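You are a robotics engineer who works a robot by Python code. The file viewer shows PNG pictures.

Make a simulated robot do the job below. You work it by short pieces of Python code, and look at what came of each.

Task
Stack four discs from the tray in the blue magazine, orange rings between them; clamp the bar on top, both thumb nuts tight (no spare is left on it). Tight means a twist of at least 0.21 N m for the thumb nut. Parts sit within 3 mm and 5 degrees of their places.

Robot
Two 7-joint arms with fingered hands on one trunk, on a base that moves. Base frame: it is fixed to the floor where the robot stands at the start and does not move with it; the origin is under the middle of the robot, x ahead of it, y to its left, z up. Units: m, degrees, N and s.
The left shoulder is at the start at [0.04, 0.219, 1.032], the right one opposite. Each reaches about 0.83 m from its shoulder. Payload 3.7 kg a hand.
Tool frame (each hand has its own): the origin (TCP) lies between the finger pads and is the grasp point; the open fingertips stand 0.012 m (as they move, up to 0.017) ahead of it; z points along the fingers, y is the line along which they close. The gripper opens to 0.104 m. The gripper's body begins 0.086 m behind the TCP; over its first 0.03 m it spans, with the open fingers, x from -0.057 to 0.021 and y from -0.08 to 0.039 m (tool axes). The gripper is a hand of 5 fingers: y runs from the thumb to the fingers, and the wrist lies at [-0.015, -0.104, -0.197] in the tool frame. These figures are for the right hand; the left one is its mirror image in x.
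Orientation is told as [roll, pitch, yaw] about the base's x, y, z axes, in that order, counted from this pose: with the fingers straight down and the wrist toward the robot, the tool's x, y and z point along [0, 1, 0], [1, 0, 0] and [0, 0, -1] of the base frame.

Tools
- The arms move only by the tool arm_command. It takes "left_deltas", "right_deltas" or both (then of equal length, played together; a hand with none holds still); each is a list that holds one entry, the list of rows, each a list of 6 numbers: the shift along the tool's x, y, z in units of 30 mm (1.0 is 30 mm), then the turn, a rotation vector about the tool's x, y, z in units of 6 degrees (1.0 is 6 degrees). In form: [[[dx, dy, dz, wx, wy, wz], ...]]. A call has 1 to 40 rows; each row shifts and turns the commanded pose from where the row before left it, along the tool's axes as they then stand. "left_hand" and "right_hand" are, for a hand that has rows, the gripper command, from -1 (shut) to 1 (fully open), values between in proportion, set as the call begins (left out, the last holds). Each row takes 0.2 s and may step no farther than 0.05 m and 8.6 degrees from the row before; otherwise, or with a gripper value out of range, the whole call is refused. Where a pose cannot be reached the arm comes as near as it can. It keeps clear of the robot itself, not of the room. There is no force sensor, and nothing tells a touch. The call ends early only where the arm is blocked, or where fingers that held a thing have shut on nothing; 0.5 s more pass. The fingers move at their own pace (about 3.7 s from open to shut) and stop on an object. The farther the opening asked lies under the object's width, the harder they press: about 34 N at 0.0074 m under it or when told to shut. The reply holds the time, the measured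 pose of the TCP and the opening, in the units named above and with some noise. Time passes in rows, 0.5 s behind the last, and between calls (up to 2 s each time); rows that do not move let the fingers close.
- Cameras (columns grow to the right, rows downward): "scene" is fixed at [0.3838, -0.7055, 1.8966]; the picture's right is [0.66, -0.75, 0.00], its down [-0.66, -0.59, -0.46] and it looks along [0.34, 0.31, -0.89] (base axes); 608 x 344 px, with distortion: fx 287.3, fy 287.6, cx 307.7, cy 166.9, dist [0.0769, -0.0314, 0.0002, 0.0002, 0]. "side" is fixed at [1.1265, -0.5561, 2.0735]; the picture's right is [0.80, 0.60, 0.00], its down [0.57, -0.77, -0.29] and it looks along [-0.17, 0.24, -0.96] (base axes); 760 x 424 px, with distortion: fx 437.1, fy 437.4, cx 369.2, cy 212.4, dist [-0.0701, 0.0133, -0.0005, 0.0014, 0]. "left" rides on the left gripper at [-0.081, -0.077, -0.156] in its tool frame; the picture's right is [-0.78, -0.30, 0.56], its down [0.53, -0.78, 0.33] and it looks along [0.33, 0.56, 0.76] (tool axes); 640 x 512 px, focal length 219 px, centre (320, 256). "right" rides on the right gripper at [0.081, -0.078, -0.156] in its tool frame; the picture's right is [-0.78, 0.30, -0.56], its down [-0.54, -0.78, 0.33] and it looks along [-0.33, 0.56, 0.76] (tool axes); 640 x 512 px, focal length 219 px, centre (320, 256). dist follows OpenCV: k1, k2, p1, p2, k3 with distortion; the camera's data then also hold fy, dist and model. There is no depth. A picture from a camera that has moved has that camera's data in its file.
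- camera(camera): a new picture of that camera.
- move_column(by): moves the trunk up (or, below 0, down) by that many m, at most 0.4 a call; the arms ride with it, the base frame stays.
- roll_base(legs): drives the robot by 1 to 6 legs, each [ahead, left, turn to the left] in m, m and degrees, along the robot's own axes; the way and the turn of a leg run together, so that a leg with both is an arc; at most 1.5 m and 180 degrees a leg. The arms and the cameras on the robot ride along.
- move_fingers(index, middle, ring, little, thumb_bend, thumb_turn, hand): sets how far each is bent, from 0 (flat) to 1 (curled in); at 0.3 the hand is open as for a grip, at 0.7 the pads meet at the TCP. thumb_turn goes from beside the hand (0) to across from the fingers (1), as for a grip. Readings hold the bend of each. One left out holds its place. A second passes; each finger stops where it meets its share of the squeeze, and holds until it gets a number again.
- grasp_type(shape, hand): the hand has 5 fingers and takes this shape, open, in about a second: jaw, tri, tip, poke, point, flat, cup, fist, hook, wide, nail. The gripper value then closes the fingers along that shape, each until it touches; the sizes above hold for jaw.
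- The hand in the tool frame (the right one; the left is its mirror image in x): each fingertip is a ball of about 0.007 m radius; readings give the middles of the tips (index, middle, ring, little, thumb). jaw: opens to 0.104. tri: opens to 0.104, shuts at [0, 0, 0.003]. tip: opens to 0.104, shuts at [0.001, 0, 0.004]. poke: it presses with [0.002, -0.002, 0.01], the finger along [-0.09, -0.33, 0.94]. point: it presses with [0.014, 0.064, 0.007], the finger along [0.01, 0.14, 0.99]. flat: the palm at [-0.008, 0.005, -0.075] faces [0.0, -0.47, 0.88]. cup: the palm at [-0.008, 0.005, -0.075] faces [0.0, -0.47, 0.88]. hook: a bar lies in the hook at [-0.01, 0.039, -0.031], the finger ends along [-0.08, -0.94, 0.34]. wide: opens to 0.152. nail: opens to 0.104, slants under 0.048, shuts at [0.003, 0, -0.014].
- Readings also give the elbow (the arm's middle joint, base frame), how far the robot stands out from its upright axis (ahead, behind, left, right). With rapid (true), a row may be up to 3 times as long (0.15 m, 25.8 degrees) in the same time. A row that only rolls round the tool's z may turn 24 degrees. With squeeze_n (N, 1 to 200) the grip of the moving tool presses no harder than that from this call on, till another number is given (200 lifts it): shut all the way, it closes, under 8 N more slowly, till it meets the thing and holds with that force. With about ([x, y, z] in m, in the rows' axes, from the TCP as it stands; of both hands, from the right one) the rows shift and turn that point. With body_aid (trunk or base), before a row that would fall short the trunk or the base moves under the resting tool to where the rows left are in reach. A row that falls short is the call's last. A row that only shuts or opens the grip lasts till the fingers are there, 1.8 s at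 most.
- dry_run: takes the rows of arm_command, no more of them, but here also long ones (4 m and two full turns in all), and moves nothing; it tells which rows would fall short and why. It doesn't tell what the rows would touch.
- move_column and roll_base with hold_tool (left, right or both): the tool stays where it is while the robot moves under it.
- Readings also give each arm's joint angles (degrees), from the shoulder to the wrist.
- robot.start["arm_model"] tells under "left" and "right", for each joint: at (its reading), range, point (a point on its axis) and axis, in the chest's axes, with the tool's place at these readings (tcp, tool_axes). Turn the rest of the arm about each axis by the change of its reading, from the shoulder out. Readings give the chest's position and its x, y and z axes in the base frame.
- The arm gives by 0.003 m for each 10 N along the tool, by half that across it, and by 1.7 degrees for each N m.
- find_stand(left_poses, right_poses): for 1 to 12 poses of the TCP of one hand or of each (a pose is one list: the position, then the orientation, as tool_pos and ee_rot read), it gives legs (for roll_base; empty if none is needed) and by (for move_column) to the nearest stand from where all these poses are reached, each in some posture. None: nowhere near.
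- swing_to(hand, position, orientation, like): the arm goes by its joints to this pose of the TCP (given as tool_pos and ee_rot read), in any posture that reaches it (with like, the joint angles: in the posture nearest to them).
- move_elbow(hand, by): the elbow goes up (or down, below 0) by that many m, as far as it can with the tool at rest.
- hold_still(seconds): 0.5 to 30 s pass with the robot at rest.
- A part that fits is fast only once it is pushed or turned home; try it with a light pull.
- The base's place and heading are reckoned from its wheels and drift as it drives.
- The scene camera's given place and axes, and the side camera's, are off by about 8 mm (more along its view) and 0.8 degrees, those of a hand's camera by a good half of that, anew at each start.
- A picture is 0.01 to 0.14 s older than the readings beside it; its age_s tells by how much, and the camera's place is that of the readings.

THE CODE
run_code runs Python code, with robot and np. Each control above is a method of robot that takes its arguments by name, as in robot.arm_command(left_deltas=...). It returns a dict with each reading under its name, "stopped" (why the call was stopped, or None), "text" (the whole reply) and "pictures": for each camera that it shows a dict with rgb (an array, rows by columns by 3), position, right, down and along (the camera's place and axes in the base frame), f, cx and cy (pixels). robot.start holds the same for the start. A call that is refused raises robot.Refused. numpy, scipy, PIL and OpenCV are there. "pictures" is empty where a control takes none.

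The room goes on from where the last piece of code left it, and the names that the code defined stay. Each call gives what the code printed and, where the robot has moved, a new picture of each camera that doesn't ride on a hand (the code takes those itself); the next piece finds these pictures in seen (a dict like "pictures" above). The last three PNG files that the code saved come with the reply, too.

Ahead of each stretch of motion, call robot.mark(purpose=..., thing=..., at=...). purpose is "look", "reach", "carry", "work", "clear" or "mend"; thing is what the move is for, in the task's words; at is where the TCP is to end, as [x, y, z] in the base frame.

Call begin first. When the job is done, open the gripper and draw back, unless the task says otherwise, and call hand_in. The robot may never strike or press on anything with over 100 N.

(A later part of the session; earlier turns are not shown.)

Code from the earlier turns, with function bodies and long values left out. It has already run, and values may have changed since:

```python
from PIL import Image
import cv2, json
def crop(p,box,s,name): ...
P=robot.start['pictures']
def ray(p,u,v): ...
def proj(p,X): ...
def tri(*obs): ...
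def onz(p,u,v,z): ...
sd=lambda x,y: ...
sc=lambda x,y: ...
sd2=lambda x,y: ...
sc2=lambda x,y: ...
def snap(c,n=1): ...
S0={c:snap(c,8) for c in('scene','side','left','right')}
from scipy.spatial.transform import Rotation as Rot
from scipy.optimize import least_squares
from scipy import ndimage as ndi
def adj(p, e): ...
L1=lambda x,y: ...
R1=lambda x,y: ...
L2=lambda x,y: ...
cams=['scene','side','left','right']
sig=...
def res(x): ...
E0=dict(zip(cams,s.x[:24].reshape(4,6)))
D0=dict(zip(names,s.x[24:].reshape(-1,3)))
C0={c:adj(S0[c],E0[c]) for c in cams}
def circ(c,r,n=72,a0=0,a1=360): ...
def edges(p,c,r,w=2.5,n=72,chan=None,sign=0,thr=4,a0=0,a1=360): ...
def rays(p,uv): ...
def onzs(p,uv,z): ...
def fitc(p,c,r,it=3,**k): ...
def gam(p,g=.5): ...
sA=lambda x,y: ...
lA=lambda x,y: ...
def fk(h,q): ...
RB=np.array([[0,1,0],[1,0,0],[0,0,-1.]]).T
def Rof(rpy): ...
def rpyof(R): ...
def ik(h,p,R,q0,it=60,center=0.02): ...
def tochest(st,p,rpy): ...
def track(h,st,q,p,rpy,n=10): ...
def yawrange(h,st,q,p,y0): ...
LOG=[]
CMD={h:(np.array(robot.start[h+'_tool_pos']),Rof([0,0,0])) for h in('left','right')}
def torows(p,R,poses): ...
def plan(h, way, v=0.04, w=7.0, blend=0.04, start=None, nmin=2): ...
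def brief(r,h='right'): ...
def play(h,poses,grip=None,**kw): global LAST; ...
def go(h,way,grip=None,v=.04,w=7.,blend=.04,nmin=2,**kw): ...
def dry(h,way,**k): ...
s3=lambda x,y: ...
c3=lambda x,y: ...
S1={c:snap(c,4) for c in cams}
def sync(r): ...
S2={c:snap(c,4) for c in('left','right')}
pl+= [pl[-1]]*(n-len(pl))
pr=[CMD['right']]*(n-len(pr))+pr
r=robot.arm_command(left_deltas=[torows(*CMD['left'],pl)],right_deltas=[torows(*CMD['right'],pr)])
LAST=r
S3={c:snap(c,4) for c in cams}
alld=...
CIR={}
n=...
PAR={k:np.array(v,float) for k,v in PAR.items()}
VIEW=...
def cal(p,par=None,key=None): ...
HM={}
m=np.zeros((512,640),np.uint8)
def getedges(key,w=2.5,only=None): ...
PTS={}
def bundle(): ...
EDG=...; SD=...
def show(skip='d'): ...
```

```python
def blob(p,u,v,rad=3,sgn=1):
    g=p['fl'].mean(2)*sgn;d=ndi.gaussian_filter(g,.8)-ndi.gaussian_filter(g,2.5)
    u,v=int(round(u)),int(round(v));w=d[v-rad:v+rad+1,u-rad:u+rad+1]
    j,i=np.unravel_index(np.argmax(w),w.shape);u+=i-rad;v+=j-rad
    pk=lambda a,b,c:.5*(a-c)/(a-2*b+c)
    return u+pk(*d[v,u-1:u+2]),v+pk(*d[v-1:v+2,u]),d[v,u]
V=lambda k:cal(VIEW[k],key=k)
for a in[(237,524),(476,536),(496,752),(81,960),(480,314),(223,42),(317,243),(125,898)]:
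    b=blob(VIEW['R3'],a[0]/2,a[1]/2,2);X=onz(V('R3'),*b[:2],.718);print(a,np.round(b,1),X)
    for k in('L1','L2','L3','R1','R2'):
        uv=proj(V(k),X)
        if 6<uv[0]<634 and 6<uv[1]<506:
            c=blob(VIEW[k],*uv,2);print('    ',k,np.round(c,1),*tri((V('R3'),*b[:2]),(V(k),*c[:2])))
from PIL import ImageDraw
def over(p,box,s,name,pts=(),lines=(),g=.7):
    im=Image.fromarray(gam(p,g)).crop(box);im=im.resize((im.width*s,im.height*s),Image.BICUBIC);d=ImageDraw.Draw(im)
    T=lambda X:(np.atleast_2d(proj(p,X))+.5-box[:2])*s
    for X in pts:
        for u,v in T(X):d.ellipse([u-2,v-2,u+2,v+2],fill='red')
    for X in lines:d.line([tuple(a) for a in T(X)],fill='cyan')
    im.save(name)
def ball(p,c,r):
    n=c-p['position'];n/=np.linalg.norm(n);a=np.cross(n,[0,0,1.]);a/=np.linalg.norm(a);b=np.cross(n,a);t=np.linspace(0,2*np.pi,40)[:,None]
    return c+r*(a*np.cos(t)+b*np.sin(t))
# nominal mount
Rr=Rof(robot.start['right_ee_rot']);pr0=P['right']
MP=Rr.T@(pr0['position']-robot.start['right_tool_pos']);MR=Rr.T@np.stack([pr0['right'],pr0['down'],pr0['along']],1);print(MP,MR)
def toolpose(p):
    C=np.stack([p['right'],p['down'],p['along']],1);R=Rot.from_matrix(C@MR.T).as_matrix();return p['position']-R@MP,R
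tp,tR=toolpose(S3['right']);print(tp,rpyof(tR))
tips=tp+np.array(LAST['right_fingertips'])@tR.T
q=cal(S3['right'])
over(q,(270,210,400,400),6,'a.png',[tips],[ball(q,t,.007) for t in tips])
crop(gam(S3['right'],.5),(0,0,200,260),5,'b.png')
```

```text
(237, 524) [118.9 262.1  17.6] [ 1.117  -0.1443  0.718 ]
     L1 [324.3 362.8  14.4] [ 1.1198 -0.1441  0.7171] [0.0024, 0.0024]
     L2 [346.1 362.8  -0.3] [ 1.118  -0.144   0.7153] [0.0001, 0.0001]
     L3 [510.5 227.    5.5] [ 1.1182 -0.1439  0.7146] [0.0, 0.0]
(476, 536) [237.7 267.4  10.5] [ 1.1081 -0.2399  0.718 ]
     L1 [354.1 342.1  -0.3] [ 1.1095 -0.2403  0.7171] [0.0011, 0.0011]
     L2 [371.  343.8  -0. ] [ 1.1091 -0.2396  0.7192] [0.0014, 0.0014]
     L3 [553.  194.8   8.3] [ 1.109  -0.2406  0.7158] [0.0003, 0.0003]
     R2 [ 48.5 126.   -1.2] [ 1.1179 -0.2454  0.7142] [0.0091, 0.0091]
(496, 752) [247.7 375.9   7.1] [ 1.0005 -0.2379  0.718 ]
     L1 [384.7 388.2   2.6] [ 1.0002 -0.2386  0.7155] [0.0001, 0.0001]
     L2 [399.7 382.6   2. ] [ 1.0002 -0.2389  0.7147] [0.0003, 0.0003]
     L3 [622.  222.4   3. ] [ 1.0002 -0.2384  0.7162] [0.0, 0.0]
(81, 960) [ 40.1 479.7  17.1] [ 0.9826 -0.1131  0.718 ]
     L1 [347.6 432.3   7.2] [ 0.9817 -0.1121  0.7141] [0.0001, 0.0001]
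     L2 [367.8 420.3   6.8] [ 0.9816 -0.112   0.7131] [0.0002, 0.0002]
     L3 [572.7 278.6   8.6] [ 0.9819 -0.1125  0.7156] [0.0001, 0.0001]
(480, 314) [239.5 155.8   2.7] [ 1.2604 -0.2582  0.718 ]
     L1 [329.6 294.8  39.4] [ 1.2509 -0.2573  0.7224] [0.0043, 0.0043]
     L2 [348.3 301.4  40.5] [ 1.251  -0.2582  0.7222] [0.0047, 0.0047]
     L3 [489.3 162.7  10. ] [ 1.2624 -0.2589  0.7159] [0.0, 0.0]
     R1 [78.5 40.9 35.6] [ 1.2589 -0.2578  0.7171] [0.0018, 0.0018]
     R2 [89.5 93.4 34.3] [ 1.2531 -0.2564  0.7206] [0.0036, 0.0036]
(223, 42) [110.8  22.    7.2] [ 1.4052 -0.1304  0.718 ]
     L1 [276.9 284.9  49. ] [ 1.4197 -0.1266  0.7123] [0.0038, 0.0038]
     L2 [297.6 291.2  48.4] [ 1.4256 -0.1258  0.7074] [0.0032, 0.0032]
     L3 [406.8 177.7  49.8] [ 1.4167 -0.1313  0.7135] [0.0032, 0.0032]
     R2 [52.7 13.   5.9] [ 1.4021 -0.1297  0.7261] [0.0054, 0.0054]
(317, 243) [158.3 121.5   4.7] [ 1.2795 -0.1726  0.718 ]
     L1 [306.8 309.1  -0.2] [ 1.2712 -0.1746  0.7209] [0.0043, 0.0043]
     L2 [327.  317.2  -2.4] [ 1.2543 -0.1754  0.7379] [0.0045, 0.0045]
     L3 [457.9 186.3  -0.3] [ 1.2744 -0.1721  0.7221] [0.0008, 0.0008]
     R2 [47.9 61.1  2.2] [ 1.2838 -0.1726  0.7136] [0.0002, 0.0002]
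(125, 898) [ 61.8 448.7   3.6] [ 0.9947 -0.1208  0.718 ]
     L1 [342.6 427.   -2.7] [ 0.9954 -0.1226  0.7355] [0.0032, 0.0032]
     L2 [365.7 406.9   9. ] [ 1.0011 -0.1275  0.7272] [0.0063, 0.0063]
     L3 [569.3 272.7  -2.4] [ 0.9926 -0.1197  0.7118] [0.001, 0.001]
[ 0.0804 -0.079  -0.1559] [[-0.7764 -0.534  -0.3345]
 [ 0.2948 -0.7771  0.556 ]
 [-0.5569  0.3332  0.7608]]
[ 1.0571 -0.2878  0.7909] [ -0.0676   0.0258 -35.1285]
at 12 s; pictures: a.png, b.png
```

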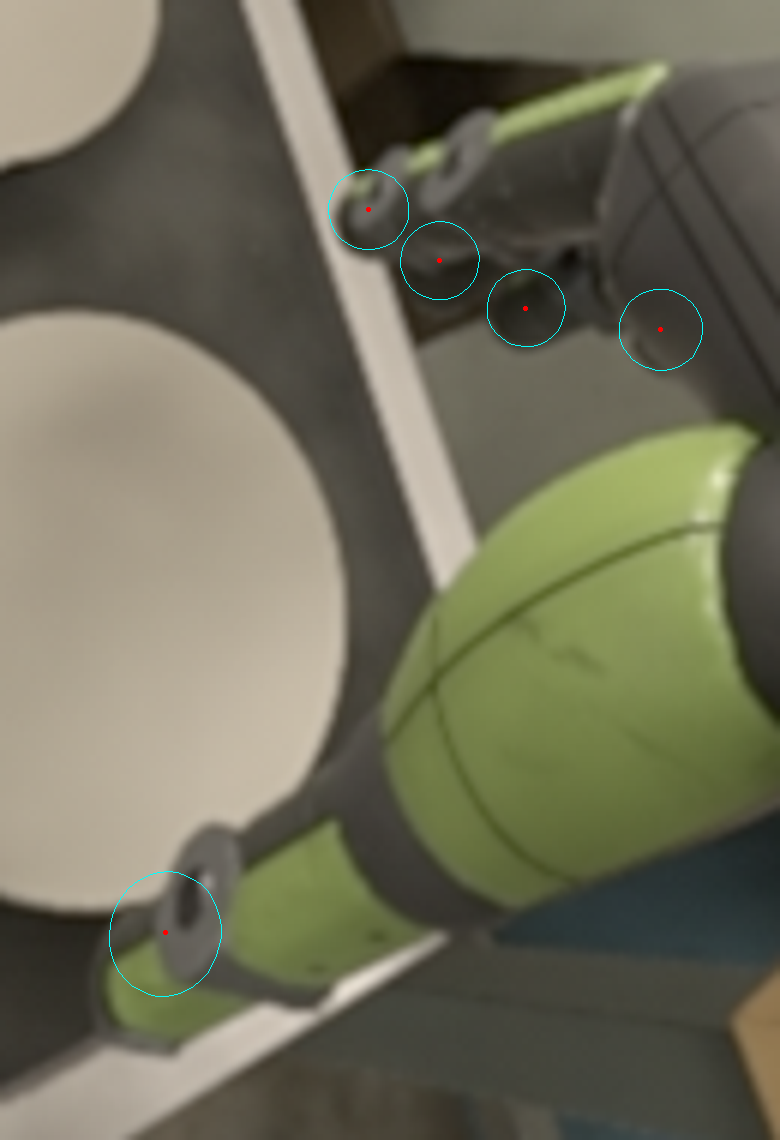

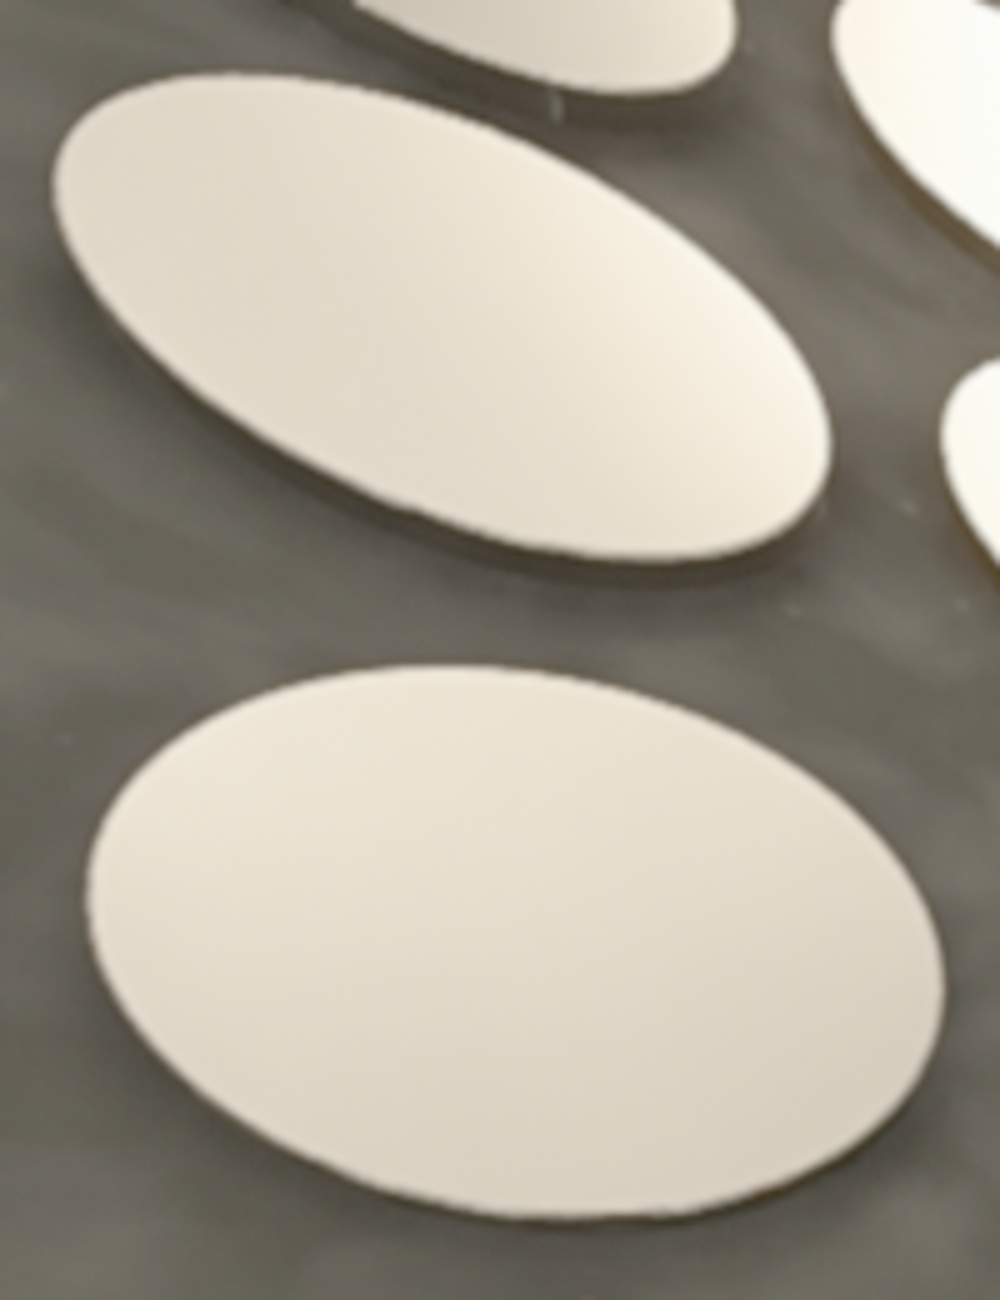

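```python
robot.mark(purpose='reach',thing='first disc in the tray',at=[1.056,-.289,.725])
def fing(**k):
    global LAST
    r=robot.move_fingers(hand='right',**k);LAST=r;LOG.append({a:b for a,b in r.items() if a!='pictures'});brief(r);print(' bend',r['right_bend'],'tips',r['right_fingertips']);return r
r=fing(index=.24,middle=.24,ring=1,little=1,thumb_bend=.24);print(r['text'])
S4={c:snap(c,4) for c in cams};S4tips=np.array(r['right_fingertips'])
MP=np.array([.081,-.0778,-.156])
tp,tR=toolpose(S4['right']);tips=tp+S4tips@tR.T;print(tp)
print([robot.camera(camera='right')['pictures']['right']['position'] for i in range(4)])
q=cal(S4['right']);over(q,(260,200,400,410),5,'a.png',[tips],[ball(q,t,.007) for t in tips])
q=cal(S4['left']);over(q,(570,90,640,180),10,'b.png',[tips],[ball(q,t,.007) for t in tips])
q=cal(S4['side']);over(q,(370,210,450,295),10,'c.png',[tips],[ball(q,t,.007) for t in tips])
```

```text
t 13.4 stop None pos [1.0555, -0.2875, 0.792] rot [-0.1, 0.0, -35.2] err mm [-0.5  1.5  2. ] w 0.1138 q [72.5, 15.2, -98.5, 100.0, 35.9, -93.1, 110.4] chest z 1.1427
 bend [0.25, 0.24, 0.75, 0.73, 0.35, 0.97] tips [[0.0065, 0.0654, 0.0004], [-0.0106, 0.0697, 0.0011], [-0.0258, -0.0027, -0.0096], [-0.0392, 0.0005, -0.0136], [0.0, -0.065, -0.0004]]
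time: 13.4
left_tool_pos: [1.0771, 0.163, 1.1396]
left_ee_rot: [0.0, 0.0, -14.8]
left_gripper_width: 0.1037
left_shape: jaw
left_bend: [0.3, 0.3, 0.3, 0.3, 0.3, 0.97]
left_fingertips: [[-0.0068, 0.0578, 0.0035], [0.0112, 0.0587, 0.0032], [0.0286, 0.0598, 0.0001], [0.0427, 0.0579, -0.0191], [-0.0003, -0.0594, 0.0012]]
left_joint angles: [113.2, 88.2, -72.7, 111.8, -88.9, 93.1, -156.8]
left_elbow: [0.8, 0.3511, 1.158]
right_tool_pos: [1.0555, -0.2875, 0.792]
right_ee_rot: [-0.1, 0.0, -35.2]
right_gripper_width: 0.1138
right_shape: fingers
right_bend: [0.25, 0.24, 0.75, 0.73, 0.35, 0.97]
right_fingertips: [[0.0065, 0.0654, 0.0004], [-0.0106, 0.0697, 0.0011], [-0.0258, -0.0027, -0.0096], [-0.0392, 0.0005, -0.0136], [0.0, -0.065, -0.0004]]
right_joint angles: [72.5, 15.2, -98.5, 100.0, 35.9, -93.1, 110.4]
right_elbow: [0.8569, -0.5119, 1.0484]
trunk travel left (down, up): [-0.379, 0.092]
robot x, y, heading: [0.604, -0.1509, -14.6]
stands out: [0.547, 0.357, 0.6, 0.339]
chest position: [0.6059, -0.1504, 1.1427]
chest axes: [[0.9685, -0.2489, -0.0014], [0.2489, 0.9685, -0.0019], [0.0018, 0.0015, 1.0]]
[ 1.056  -0.2877  0.7908]
[array([ 1.0392, -0.1765,  0.9467]), array([ 1.0392, -0.1765,  0.9467]), array([ 1.0392, -0.1765,  0.9467]), array([ 1.0392, -0.1765,  0.9467])]
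at 13 s; pictures: scene, side, a.png, b.png, c.png
```

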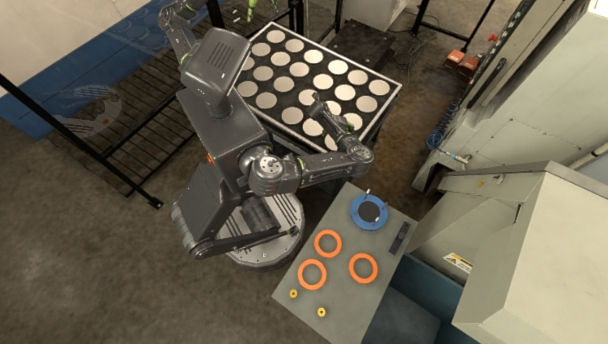

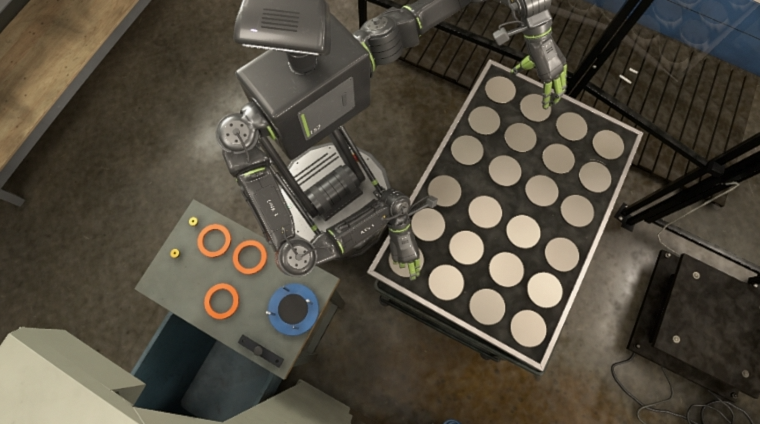

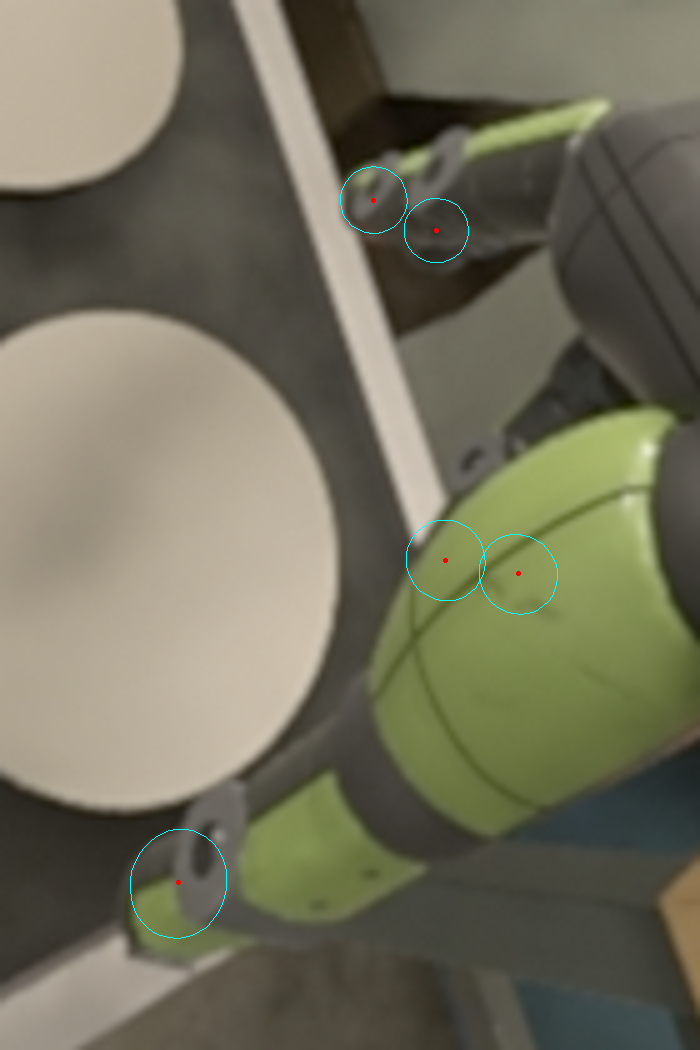

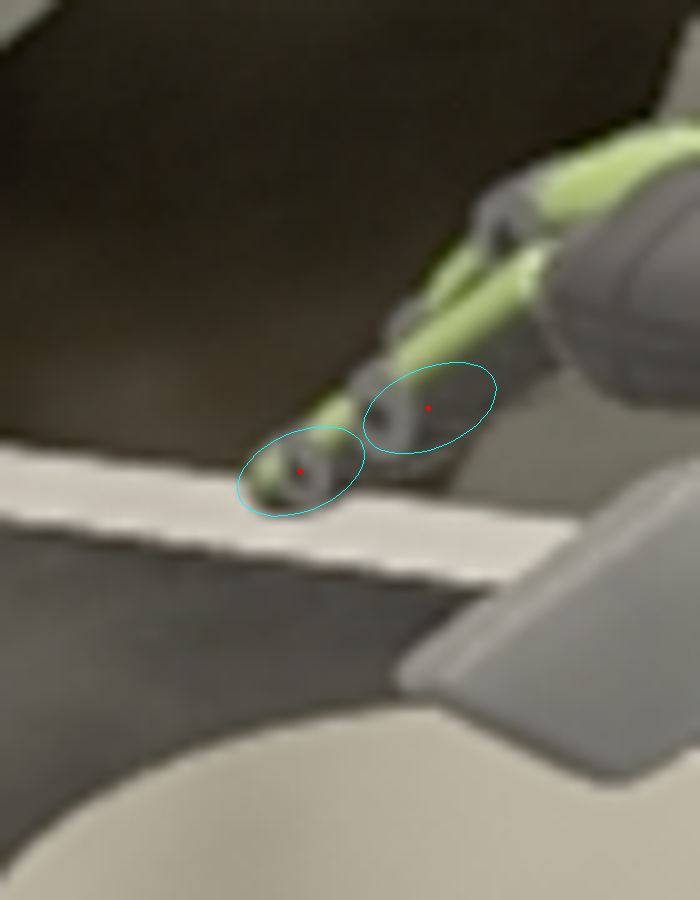

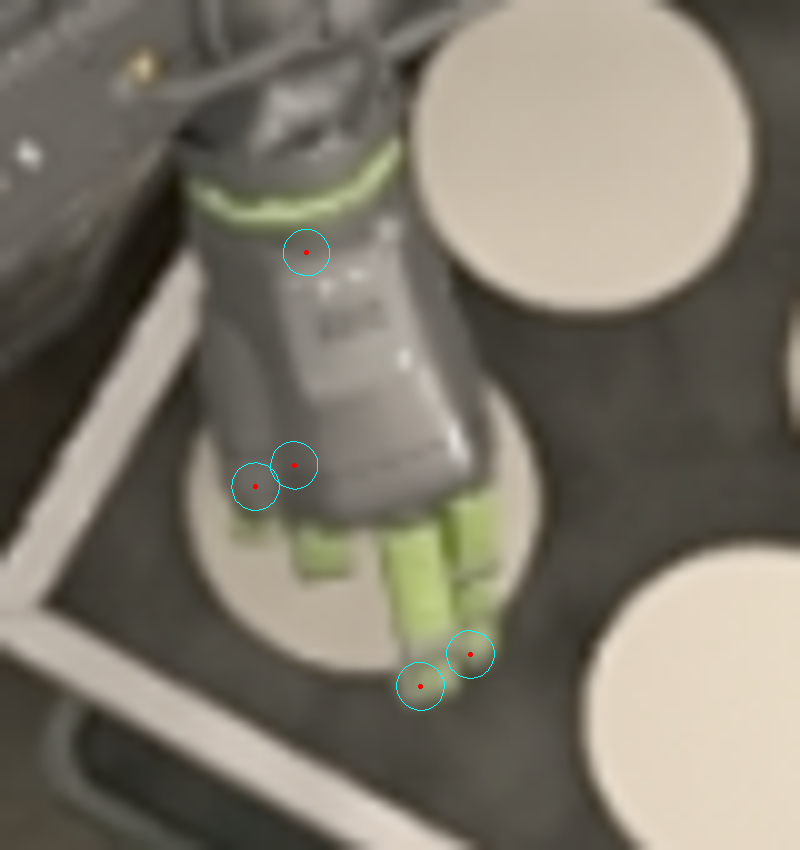

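```python
tpl,tRl=np.array([1.0771,0.1629,1.1397]),Rof([0,-.05,-14.8]);tl=tpl+np.array([[-0.006,0.059,0.003],[0.011,0.059,0.004],[0.028,0.06,0],[0,-0.06,0.002]])@tRl.T
print(tRl.T@(S3['left']['position']-tpl))
for s_,pos,rot in[(S0,[0.3296,-0.4604,0.9895],[0,.1,.1]),(S1,[0.8085,-0.6804,0.9904],[.2,.2,-14.4]),(S2,[0.8087,-0.6813,1.0981],[.2,.2,-14.4]),(S3,[1.0553,-0.2874,0.7919],[-.1,-.1,-35.1])]:
    a,b=toolpose(s_['right']);print(a-pos,rpyof(b)-rot)
q=cal(S3['left']);over(q,(240,210,380,410),6,'a.png',[tl],[ball(q,t,.007) for t in tl],g=.5)
tp,tR=toolpose(S0['right']);TJ=np.array([[0.006,0.059,0.003],[-0.011,0.059,0.004],[-0.028,0.06,0],[0,-0.06,0.002]]);tr=tp+TJ@tR.T
q=adj(S0['right'],PAR['m_right']);over(q,(270,210,400,410),6,'b.png',[tr],[ball(q,t,.007) for t in tr],g=.6)
q=cal(S0['side']);q0=adj(S0['side'],PAR['m_side']);tl0=np.array(robot.start['left_tool_pos'])+(TJ*[-1,1,1])@RB.T
over(q0,(130,20,330,170),6,'c.png',[tr,tl0],[ball(q0,t,.007) for t in np.vstack([tr,tl0])])
```

```text
[-0.0814 -0.0758 -0.1562]
[-0.0012 -0.0006 -0.0001] [ 0.  0. -0.]
[-0.0007  0.0012 -0.0014] [-0.0313 -0.0288  0.0172]
[0.0006 0.0012 0.0007] [-0.029  -0.1421  0.1078]
[ 0.0005 -0.0001 -0.0011] [ 0.0324  0.1258 -0.0285]
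at 13 s; pictures: a.png, b.png, c.png
```

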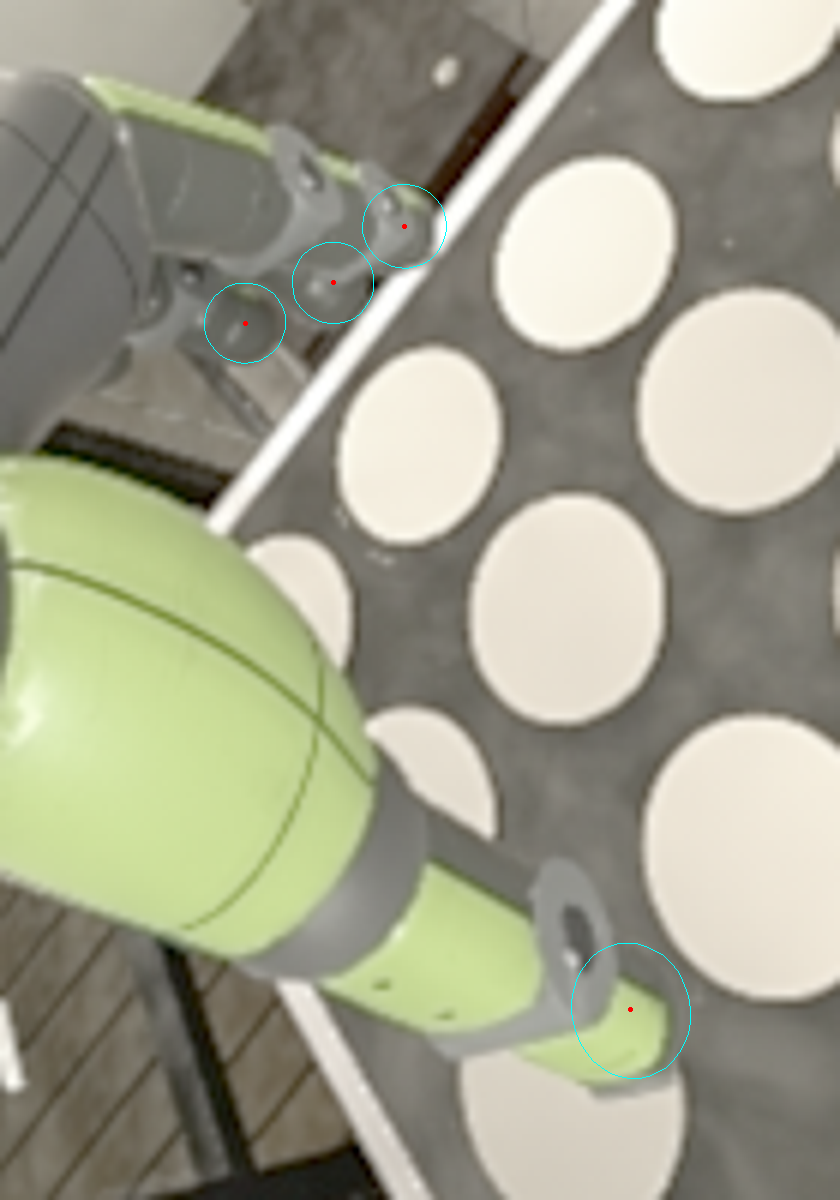

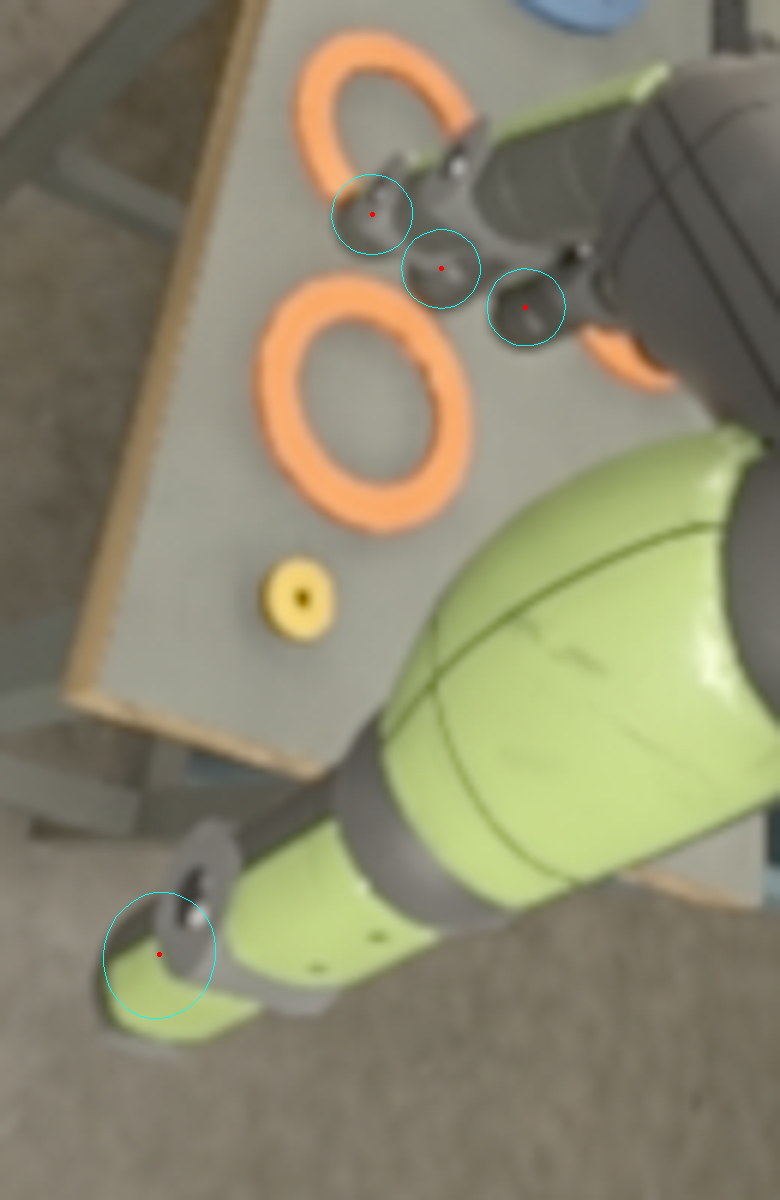

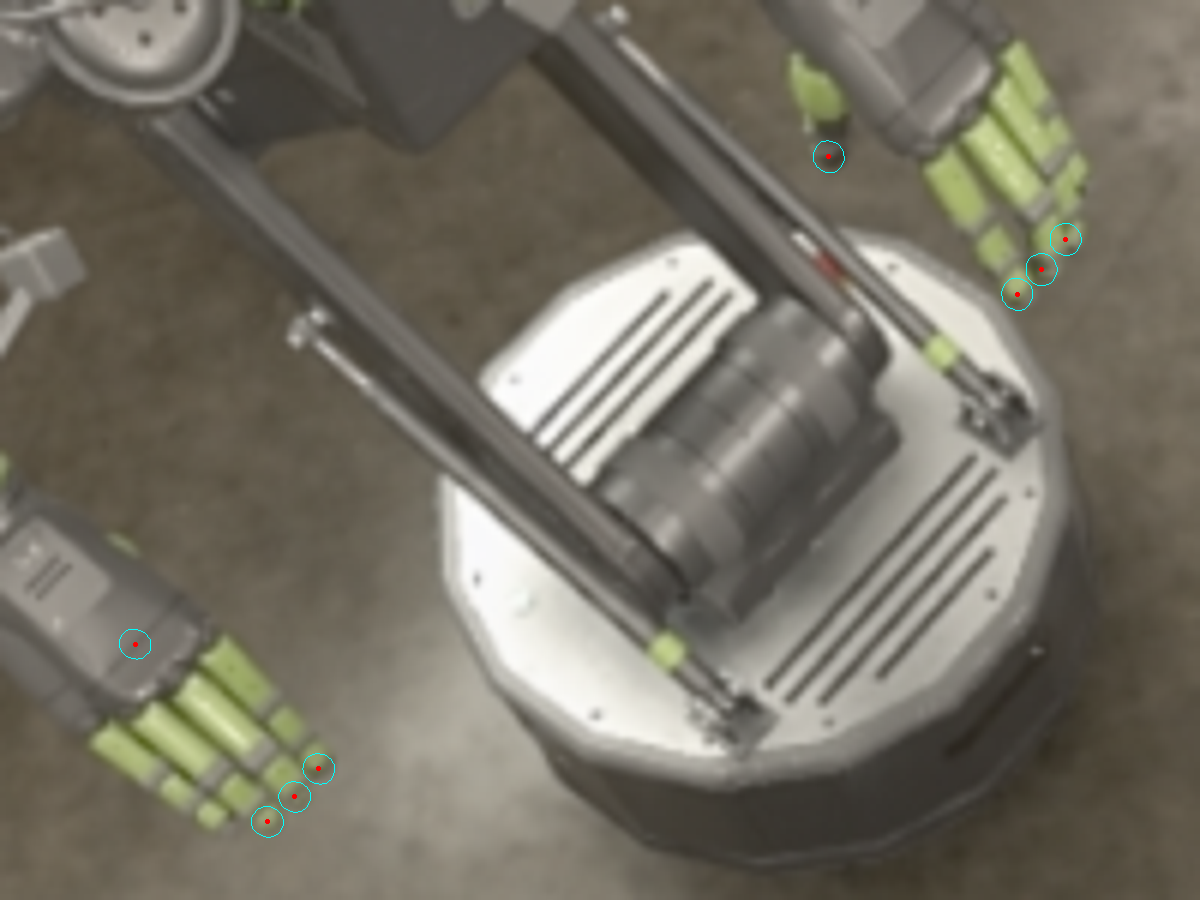

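```python
KNOWN=[('right',TJ[i],np.array([270+a/6-.5,210+b/6-.5]),s_) for i,(a,b,s_) in enumerate([(371,221,.8),(439,273,.8),(524,314,.8),(155,972,1.5)])]+[('left',TJ[i]*[-1,1,1],np.array([240+a/6-.5,210+b/6-.5]),s_) for i,(a,b,s_) in enumerate([(400,230,.8),(330,283,.8),(243,326,.8),(637,1020,1.5)])]
MRl=np.diag([-1,1,1])@MR@np.diag([-1,1,1])
NOM={'right':dict(position=MP,right=MR[:,0],down=MR[:,1],along=MR[:,2],f=219.1,cx=320.,cy=256.),'left':dict(position=MP*[-1,1,1],right=MRl[:,0],down=MRl[:,1],along=MRl[:,2],f=219.1,cx=320.,cy=256.)}
import inspect
def bundle():
    for k,p in VIEW.items():
        if p['name'] in HM and 'v_'+k not in PAR:PAR['v_'+k]=np.zeros(6)
    for n,o in PTS.items():
        if 'p_'+n not in PAR:PAR['p_'+n]=tri(*[(cal(VIEW[k],key=k),*uv) for k,uv in o.items()])[0]
    keys=list(PAR);ix=np.cumsum([0]+[len(PAR[k]) for k in keys]);I={k:ix[i] for i,k in enumerate(keys)}
    un=lambda x:{k:x[ix[i]:ix[i+1]] for i,k in enumerate(keys)}
    pre={}
    for k,ed in EDG.items():
        if not ed:continue
        p=dict(VIEW[k]);p['right'],p['down'],p['along']=np.eye(3)
        pre[k]=(rays(p,np.vstack([e for e,w in ed.values()])),np.concatenate([w for e,w in ed.values()]),np.vstack([[[I[CIR[n][0]],I[CIR[n][1]],I[CIR[n][2]],n[0]=='d']]*len(e) for n,(e,w) in ed.items()]).astype(int))
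    def f(x):
        par=un(x);r=[par['drift']/[.006,.006,.01]]
        for c in cams:r+=[par['m_'+c]/sig[c],par['b_'+c]/.4]
        nq={c:adj(NOM[c],par['m_'+c]) for c in NOM}
        for c,X,uv,s_ in KNOWN:r.append((proj(nq[c],X)-uv)/s_)
        for k,p in VIEW.items():
            q=cal(p,par,k)
            if 'v_'+k in par:r.append(par['v_'+k]/([.0006]*3+[.0012]*3))
            if k in pre:
                d,w,ii=pre[k];d=d@np.stack([q['right'],q['down'],q['along']])
                X=q['position']+d*((x[ii[:,1]]-q['position'][2])/d[:,2])[:,None]
                r.append(((np.hypot(X[:,0]-x[ii[:,0]],X[:,1]-x[ii[:,0]+1])-x[ii[:,2]])*w-ii[:,3]*par['b_'+p['name']])/.4)
            for n,o in PTS.items():
                if k in o:r.append((proj(q,par['p_'+n])-o[k])/.35)
        return np.concatenate(r)
    s=least_squares(f,np.concatenate([PAR[k] for k in keys]),loss='soft_l1',x_scale='jac',max_nfev=15,ftol=1e-4)
    PAR.update(un(s.x));sdv=un(np.sqrt(np.diag(np.linalg.pinv(s.jac.T@s.jac))))
    print('cost',round(s.cost,1),len(s.fun));return sdv
PTS.update({'sp1':{'R3':(118.9,262.1),'L3':(510.5,227.)},'sp2':{'R3':(237.7,267.4),'L3':(553.,194.8)},'sp3':{'R3':(247.7,375.9),'L1':(384.7,388.2),'L3':(622,222.4)},'sp4':{'R3':(40.1,479.7),'L1':(347.6,432.3),'L2':(367.8,420.3),'L3':(572.7,278.6)}})
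SD=bundle()
for k in['zd','rd','d1','m_right','p_sp1','p_sp2','p_sp3','p_sp4','v_R3']:print(k,PAR[k],SD[k])
def pose(c,z,yaw,off=(0,0),tilt=0,roll=0):
    # TCP pose that puts tool point (off) over c; tilt about tool x (negative: thumb lower), roll about tool y
    R0=Rof([0,0,yaw]);p=np.r_[c[0],c[1],z]-R0@np.r_[off,0];e=rpyof(R0@Rot.from_rotvec([tilt,roll,0],degrees=True).as_matrix());e[2]+=360*np.round((yaw-e[2])/360)
    return np.r_[p,e]
r=fing(index=.2,middle=.22,thumb_bend=.17)
r=go('right',[pose(PAR['d1'],.735,-35,(-.002,0),-1)],v=.025)
S5={c:snap(c,3) for c in('right','left')}
def tipsw(p,r=None):
    tp,tR=toolpose(p);return tp+np.array((r or LAST)['right_fingertips'])@tR.T
tips=tipsw(S5['right']);print(toolpose(S5['right'])[0],tips)
q=cal(S5['right']);over(q,(220,200,420,410),5,'a.png',[tips],[ball(q,t,.007) for t in tips]+[circ(np.r_[PAR['d1'],PAR['zd']],.054)])
q=cal(S5['left']);over(q,(540,110,640,220),9,'b.png',[tips],[ball(q,t,.007) for t in tips]+[circ(np.r_[PAR['d1'],PAR['zd']],.054)])
```

```text
cost 375.0 5605
zd [0.7235] [0.0011]
rd [0.054] [0.0001]
d1 [ 1.0587 -0.2894] [0.0007 0.0006]
m_right [-0.001  -0.0037 -0.0043 -0.0024 -0.0018  0.0015] [0.0005 0.0005 0.0009 0.0011 0.0009 0.0012]
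p_sp1 [ 1.1202 -0.1458  0.714 ] [0.0009 0.0006 0.0017]
p_sp2 [ 1.111  -0.2425  0.7149] [0.001  0.0011 0.0027]
p_sp3 [ 1.0023 -0.2404  0.7149] [0.0007 0.0007 0.0015]
p_sp4 [ 0.9841 -0.1142  0.7143] [0.0008 0.0007 0.0014]
v_R3 [ 0.0006 -0.0008 -0.0007 -0.0002 -0.0002 -0.0004] [0.0007 0.0006 0.0006 0.0008 0.0009 0.0008]
t 14.7 stop None pos [1.0555, -0.2875, 0.792] rot [-0.1, 0.0, -35.2] err mm [-0.5  1.5  2. ] w 0.1278 q [72.5, 15.2, -98.5, 100.0, 35.9, -93.1, 110.4] chest z 1.1427
 bend [0.2, 0.22, 0.93, 0.87, 0.18, 0.97] tips [[0.0081, 0.0737, -0.0039], [-0.0107, 0.0715, 0.0004], [-0.0229, -0.0216, -0.0505], [-0.0312, -0.0201, -0.0395], [-0.0007, -0.0697, -0.0031]]
t 16.2 stop None pos [1.0582, -0.2862, 0.7382] rot [-0.2, -1.2, -35.1] err mm [-1.6  1.6  3.2] w 0.1278 q [67.7, 13.0, -102.7, 93.2, 30.1, -88.0, 112.4] chest z 1.1426
[ 1.0597 -0.2864  0.7374] [[ 1.1246 -0.3221  0.7428]
 [ 1.112  -0.3362  0.7386]
 [ 1.0358 -0.2997  0.8004]
 [ 1.0269 -0.3064  0.7978]
 [ 1.0022 -0.2468  0.7391]]
at 16 s; pictures: scene, side, a.png, b.png
```

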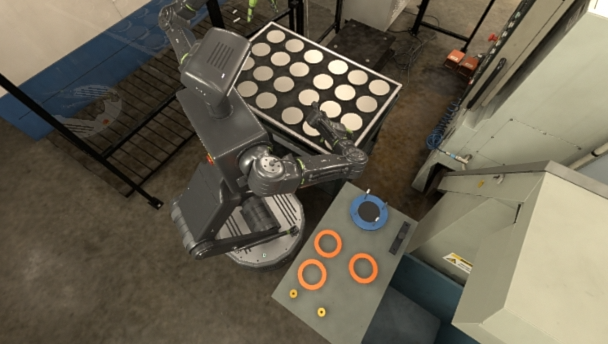

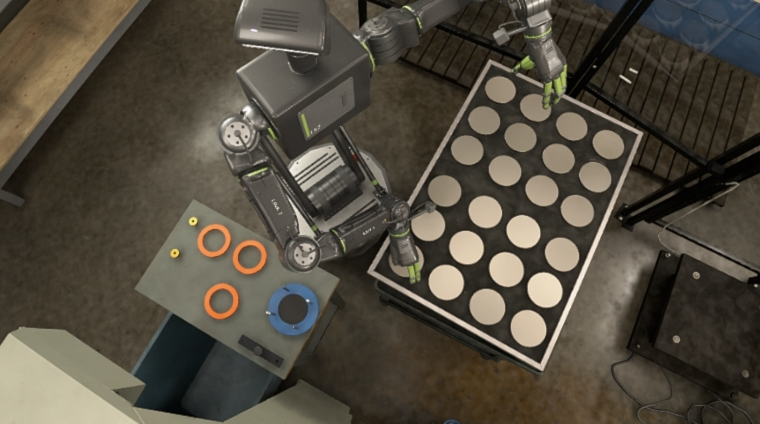

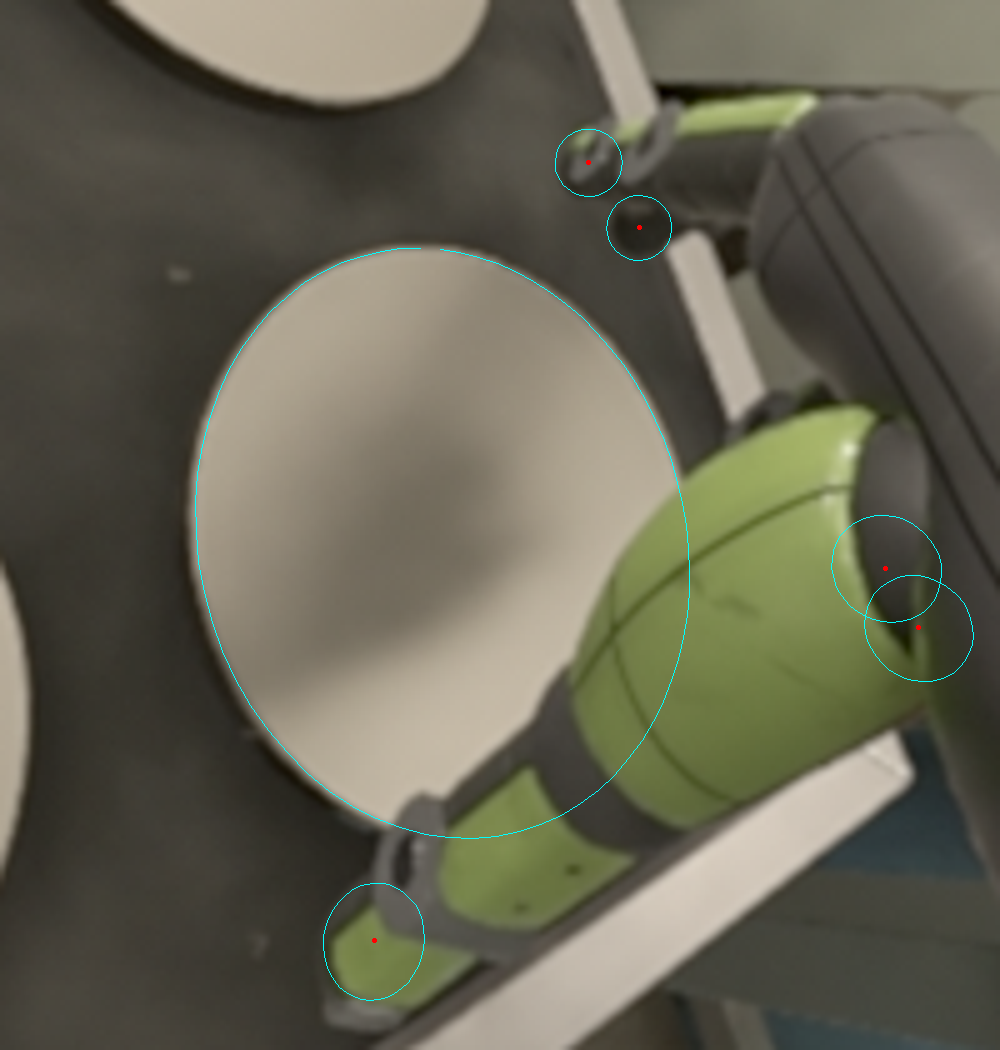

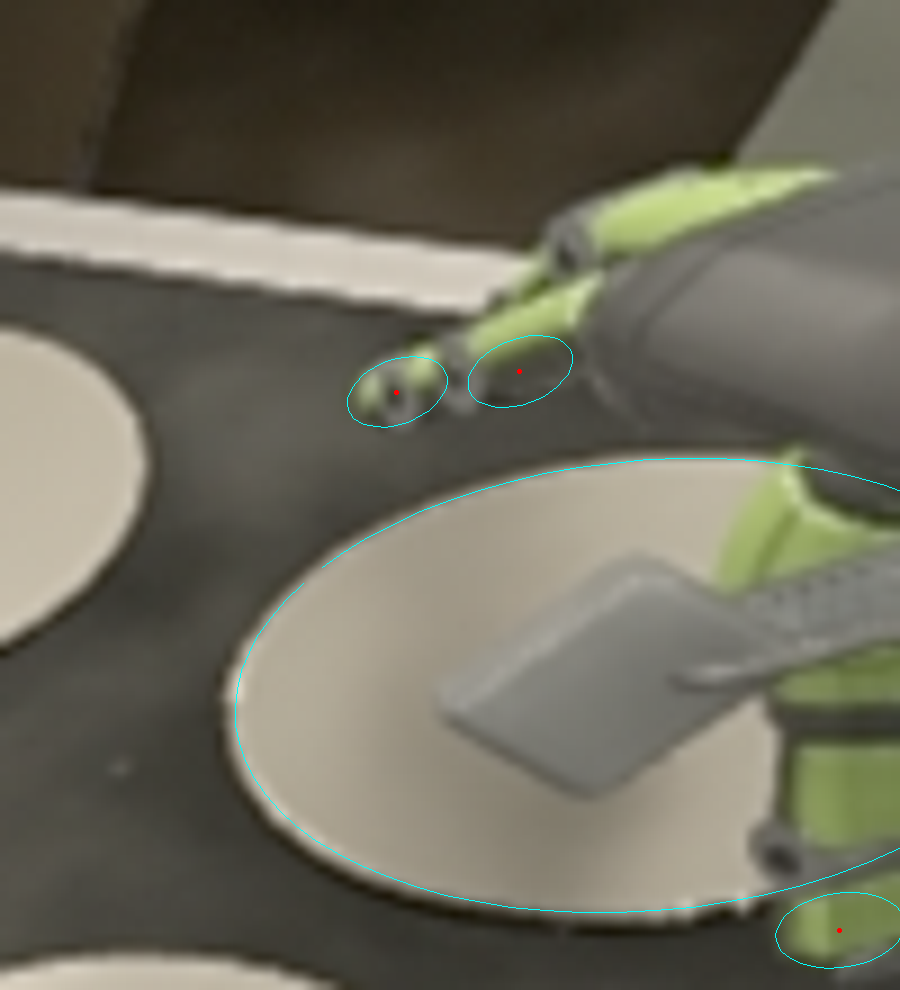

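```python
def resync(p):
    tp,tR=toolpose(p);print('resync mm',np.round((tp-CMD['right'][0])*1e3,1),'deg',np.round(Rot.from_matrix(tR@CMD['right'][1].T).as_rotvec(degrees=True),2));CMD['right']=(tp,CMD['right'][1])
def look(n=2):
    p=snap('right',n);tp,tR=toolpose(p);print('cam tcp',tp,'d mm',np.round((tp-CMD['right'][0])*1e3,1),'deg',np.round(Rot.from_matrix(tR@CMD['right'][1].T).as_rotvec(degrees=True),2));return p
resync(S5['right'])
r=go('right',[pose(PAR['d1'],.7238,-35,(-.002,0),-1)],v=.008)
A=look()
r=fing(index=.35,middle=.35,thumb_bend=.35)
B=look();Bl=snap('left',2)
tips=tipsw(B);print(tips)
q=cal(B);over(q,(220,200,420,410),5,'a.png',[tips],[ball(q,t,.007) for t in tips]+[circ(np.r_[PAR['d1'],PAR['zd']],.054)])
q=cal(Bl);over(q,(540,110,640,220),9,'b.png',[tips],[ball(q,t,.007) for t in tips]+[circ(np.r_[PAR['d1'],PAR['zd']],.054)])
```

```text
resync mm [-0.2  1.4  2.4] deg [-0.38  0.01 -0.1 ]
t 17.5 stop None pos [1.0588, -0.2886, 0.7246] rot [-0.2, -1.3, -35.1] err mm [-1.  -0.8  0.8] w 0.1278 q [66.3, 12.7, -103.3, 91.5, 28.7, -86.5, 112.5] chest z 1.1426
cam tcp [ 1.0607 -0.2892  0.7243] d mm [ 0.9 -1.5  0.5] deg [-0.4  -0.05 -0.07]
t 18.8 stop None pos [1.0604, -0.2901, 0.7253] rot [-0.2, -1.0, -35.2] err mm [ 0.6 -2.3  1.5] w 0.1044 q [66.5, 13.0, -103.1, 91.4, 29.0, -86.2, 112.2] chest z 1.1426
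 bend [0.33, 0.34, 1.0, 1.0, 0.34, 0.97] tips [[0.0056, 0.0558, 0.0033], [-0.011, 0.0536, 0.0035], [-0.0254, -0.0097, -0.0615], [-0.0368, -0.0093, -0.0669], [0.0008, -0.0637, 0.0004]]
cam tcp [ 1.0621 -0.29    0.7252] d mm [ 2.3 -2.3  1.4] deg [-0.18  0.08 -0.03]
[[ 1.1111 -0.3175  0.7229]
 [ 1.0997 -0.3298  0.7227]
 [ 1.0388 -0.3045  0.7866]
 [ 1.0325 -0.3139  0.7921]
 [ 1.0104 -0.2528  0.7237]]
at 19 s; pictures: scene, side, a.png, b.png
```

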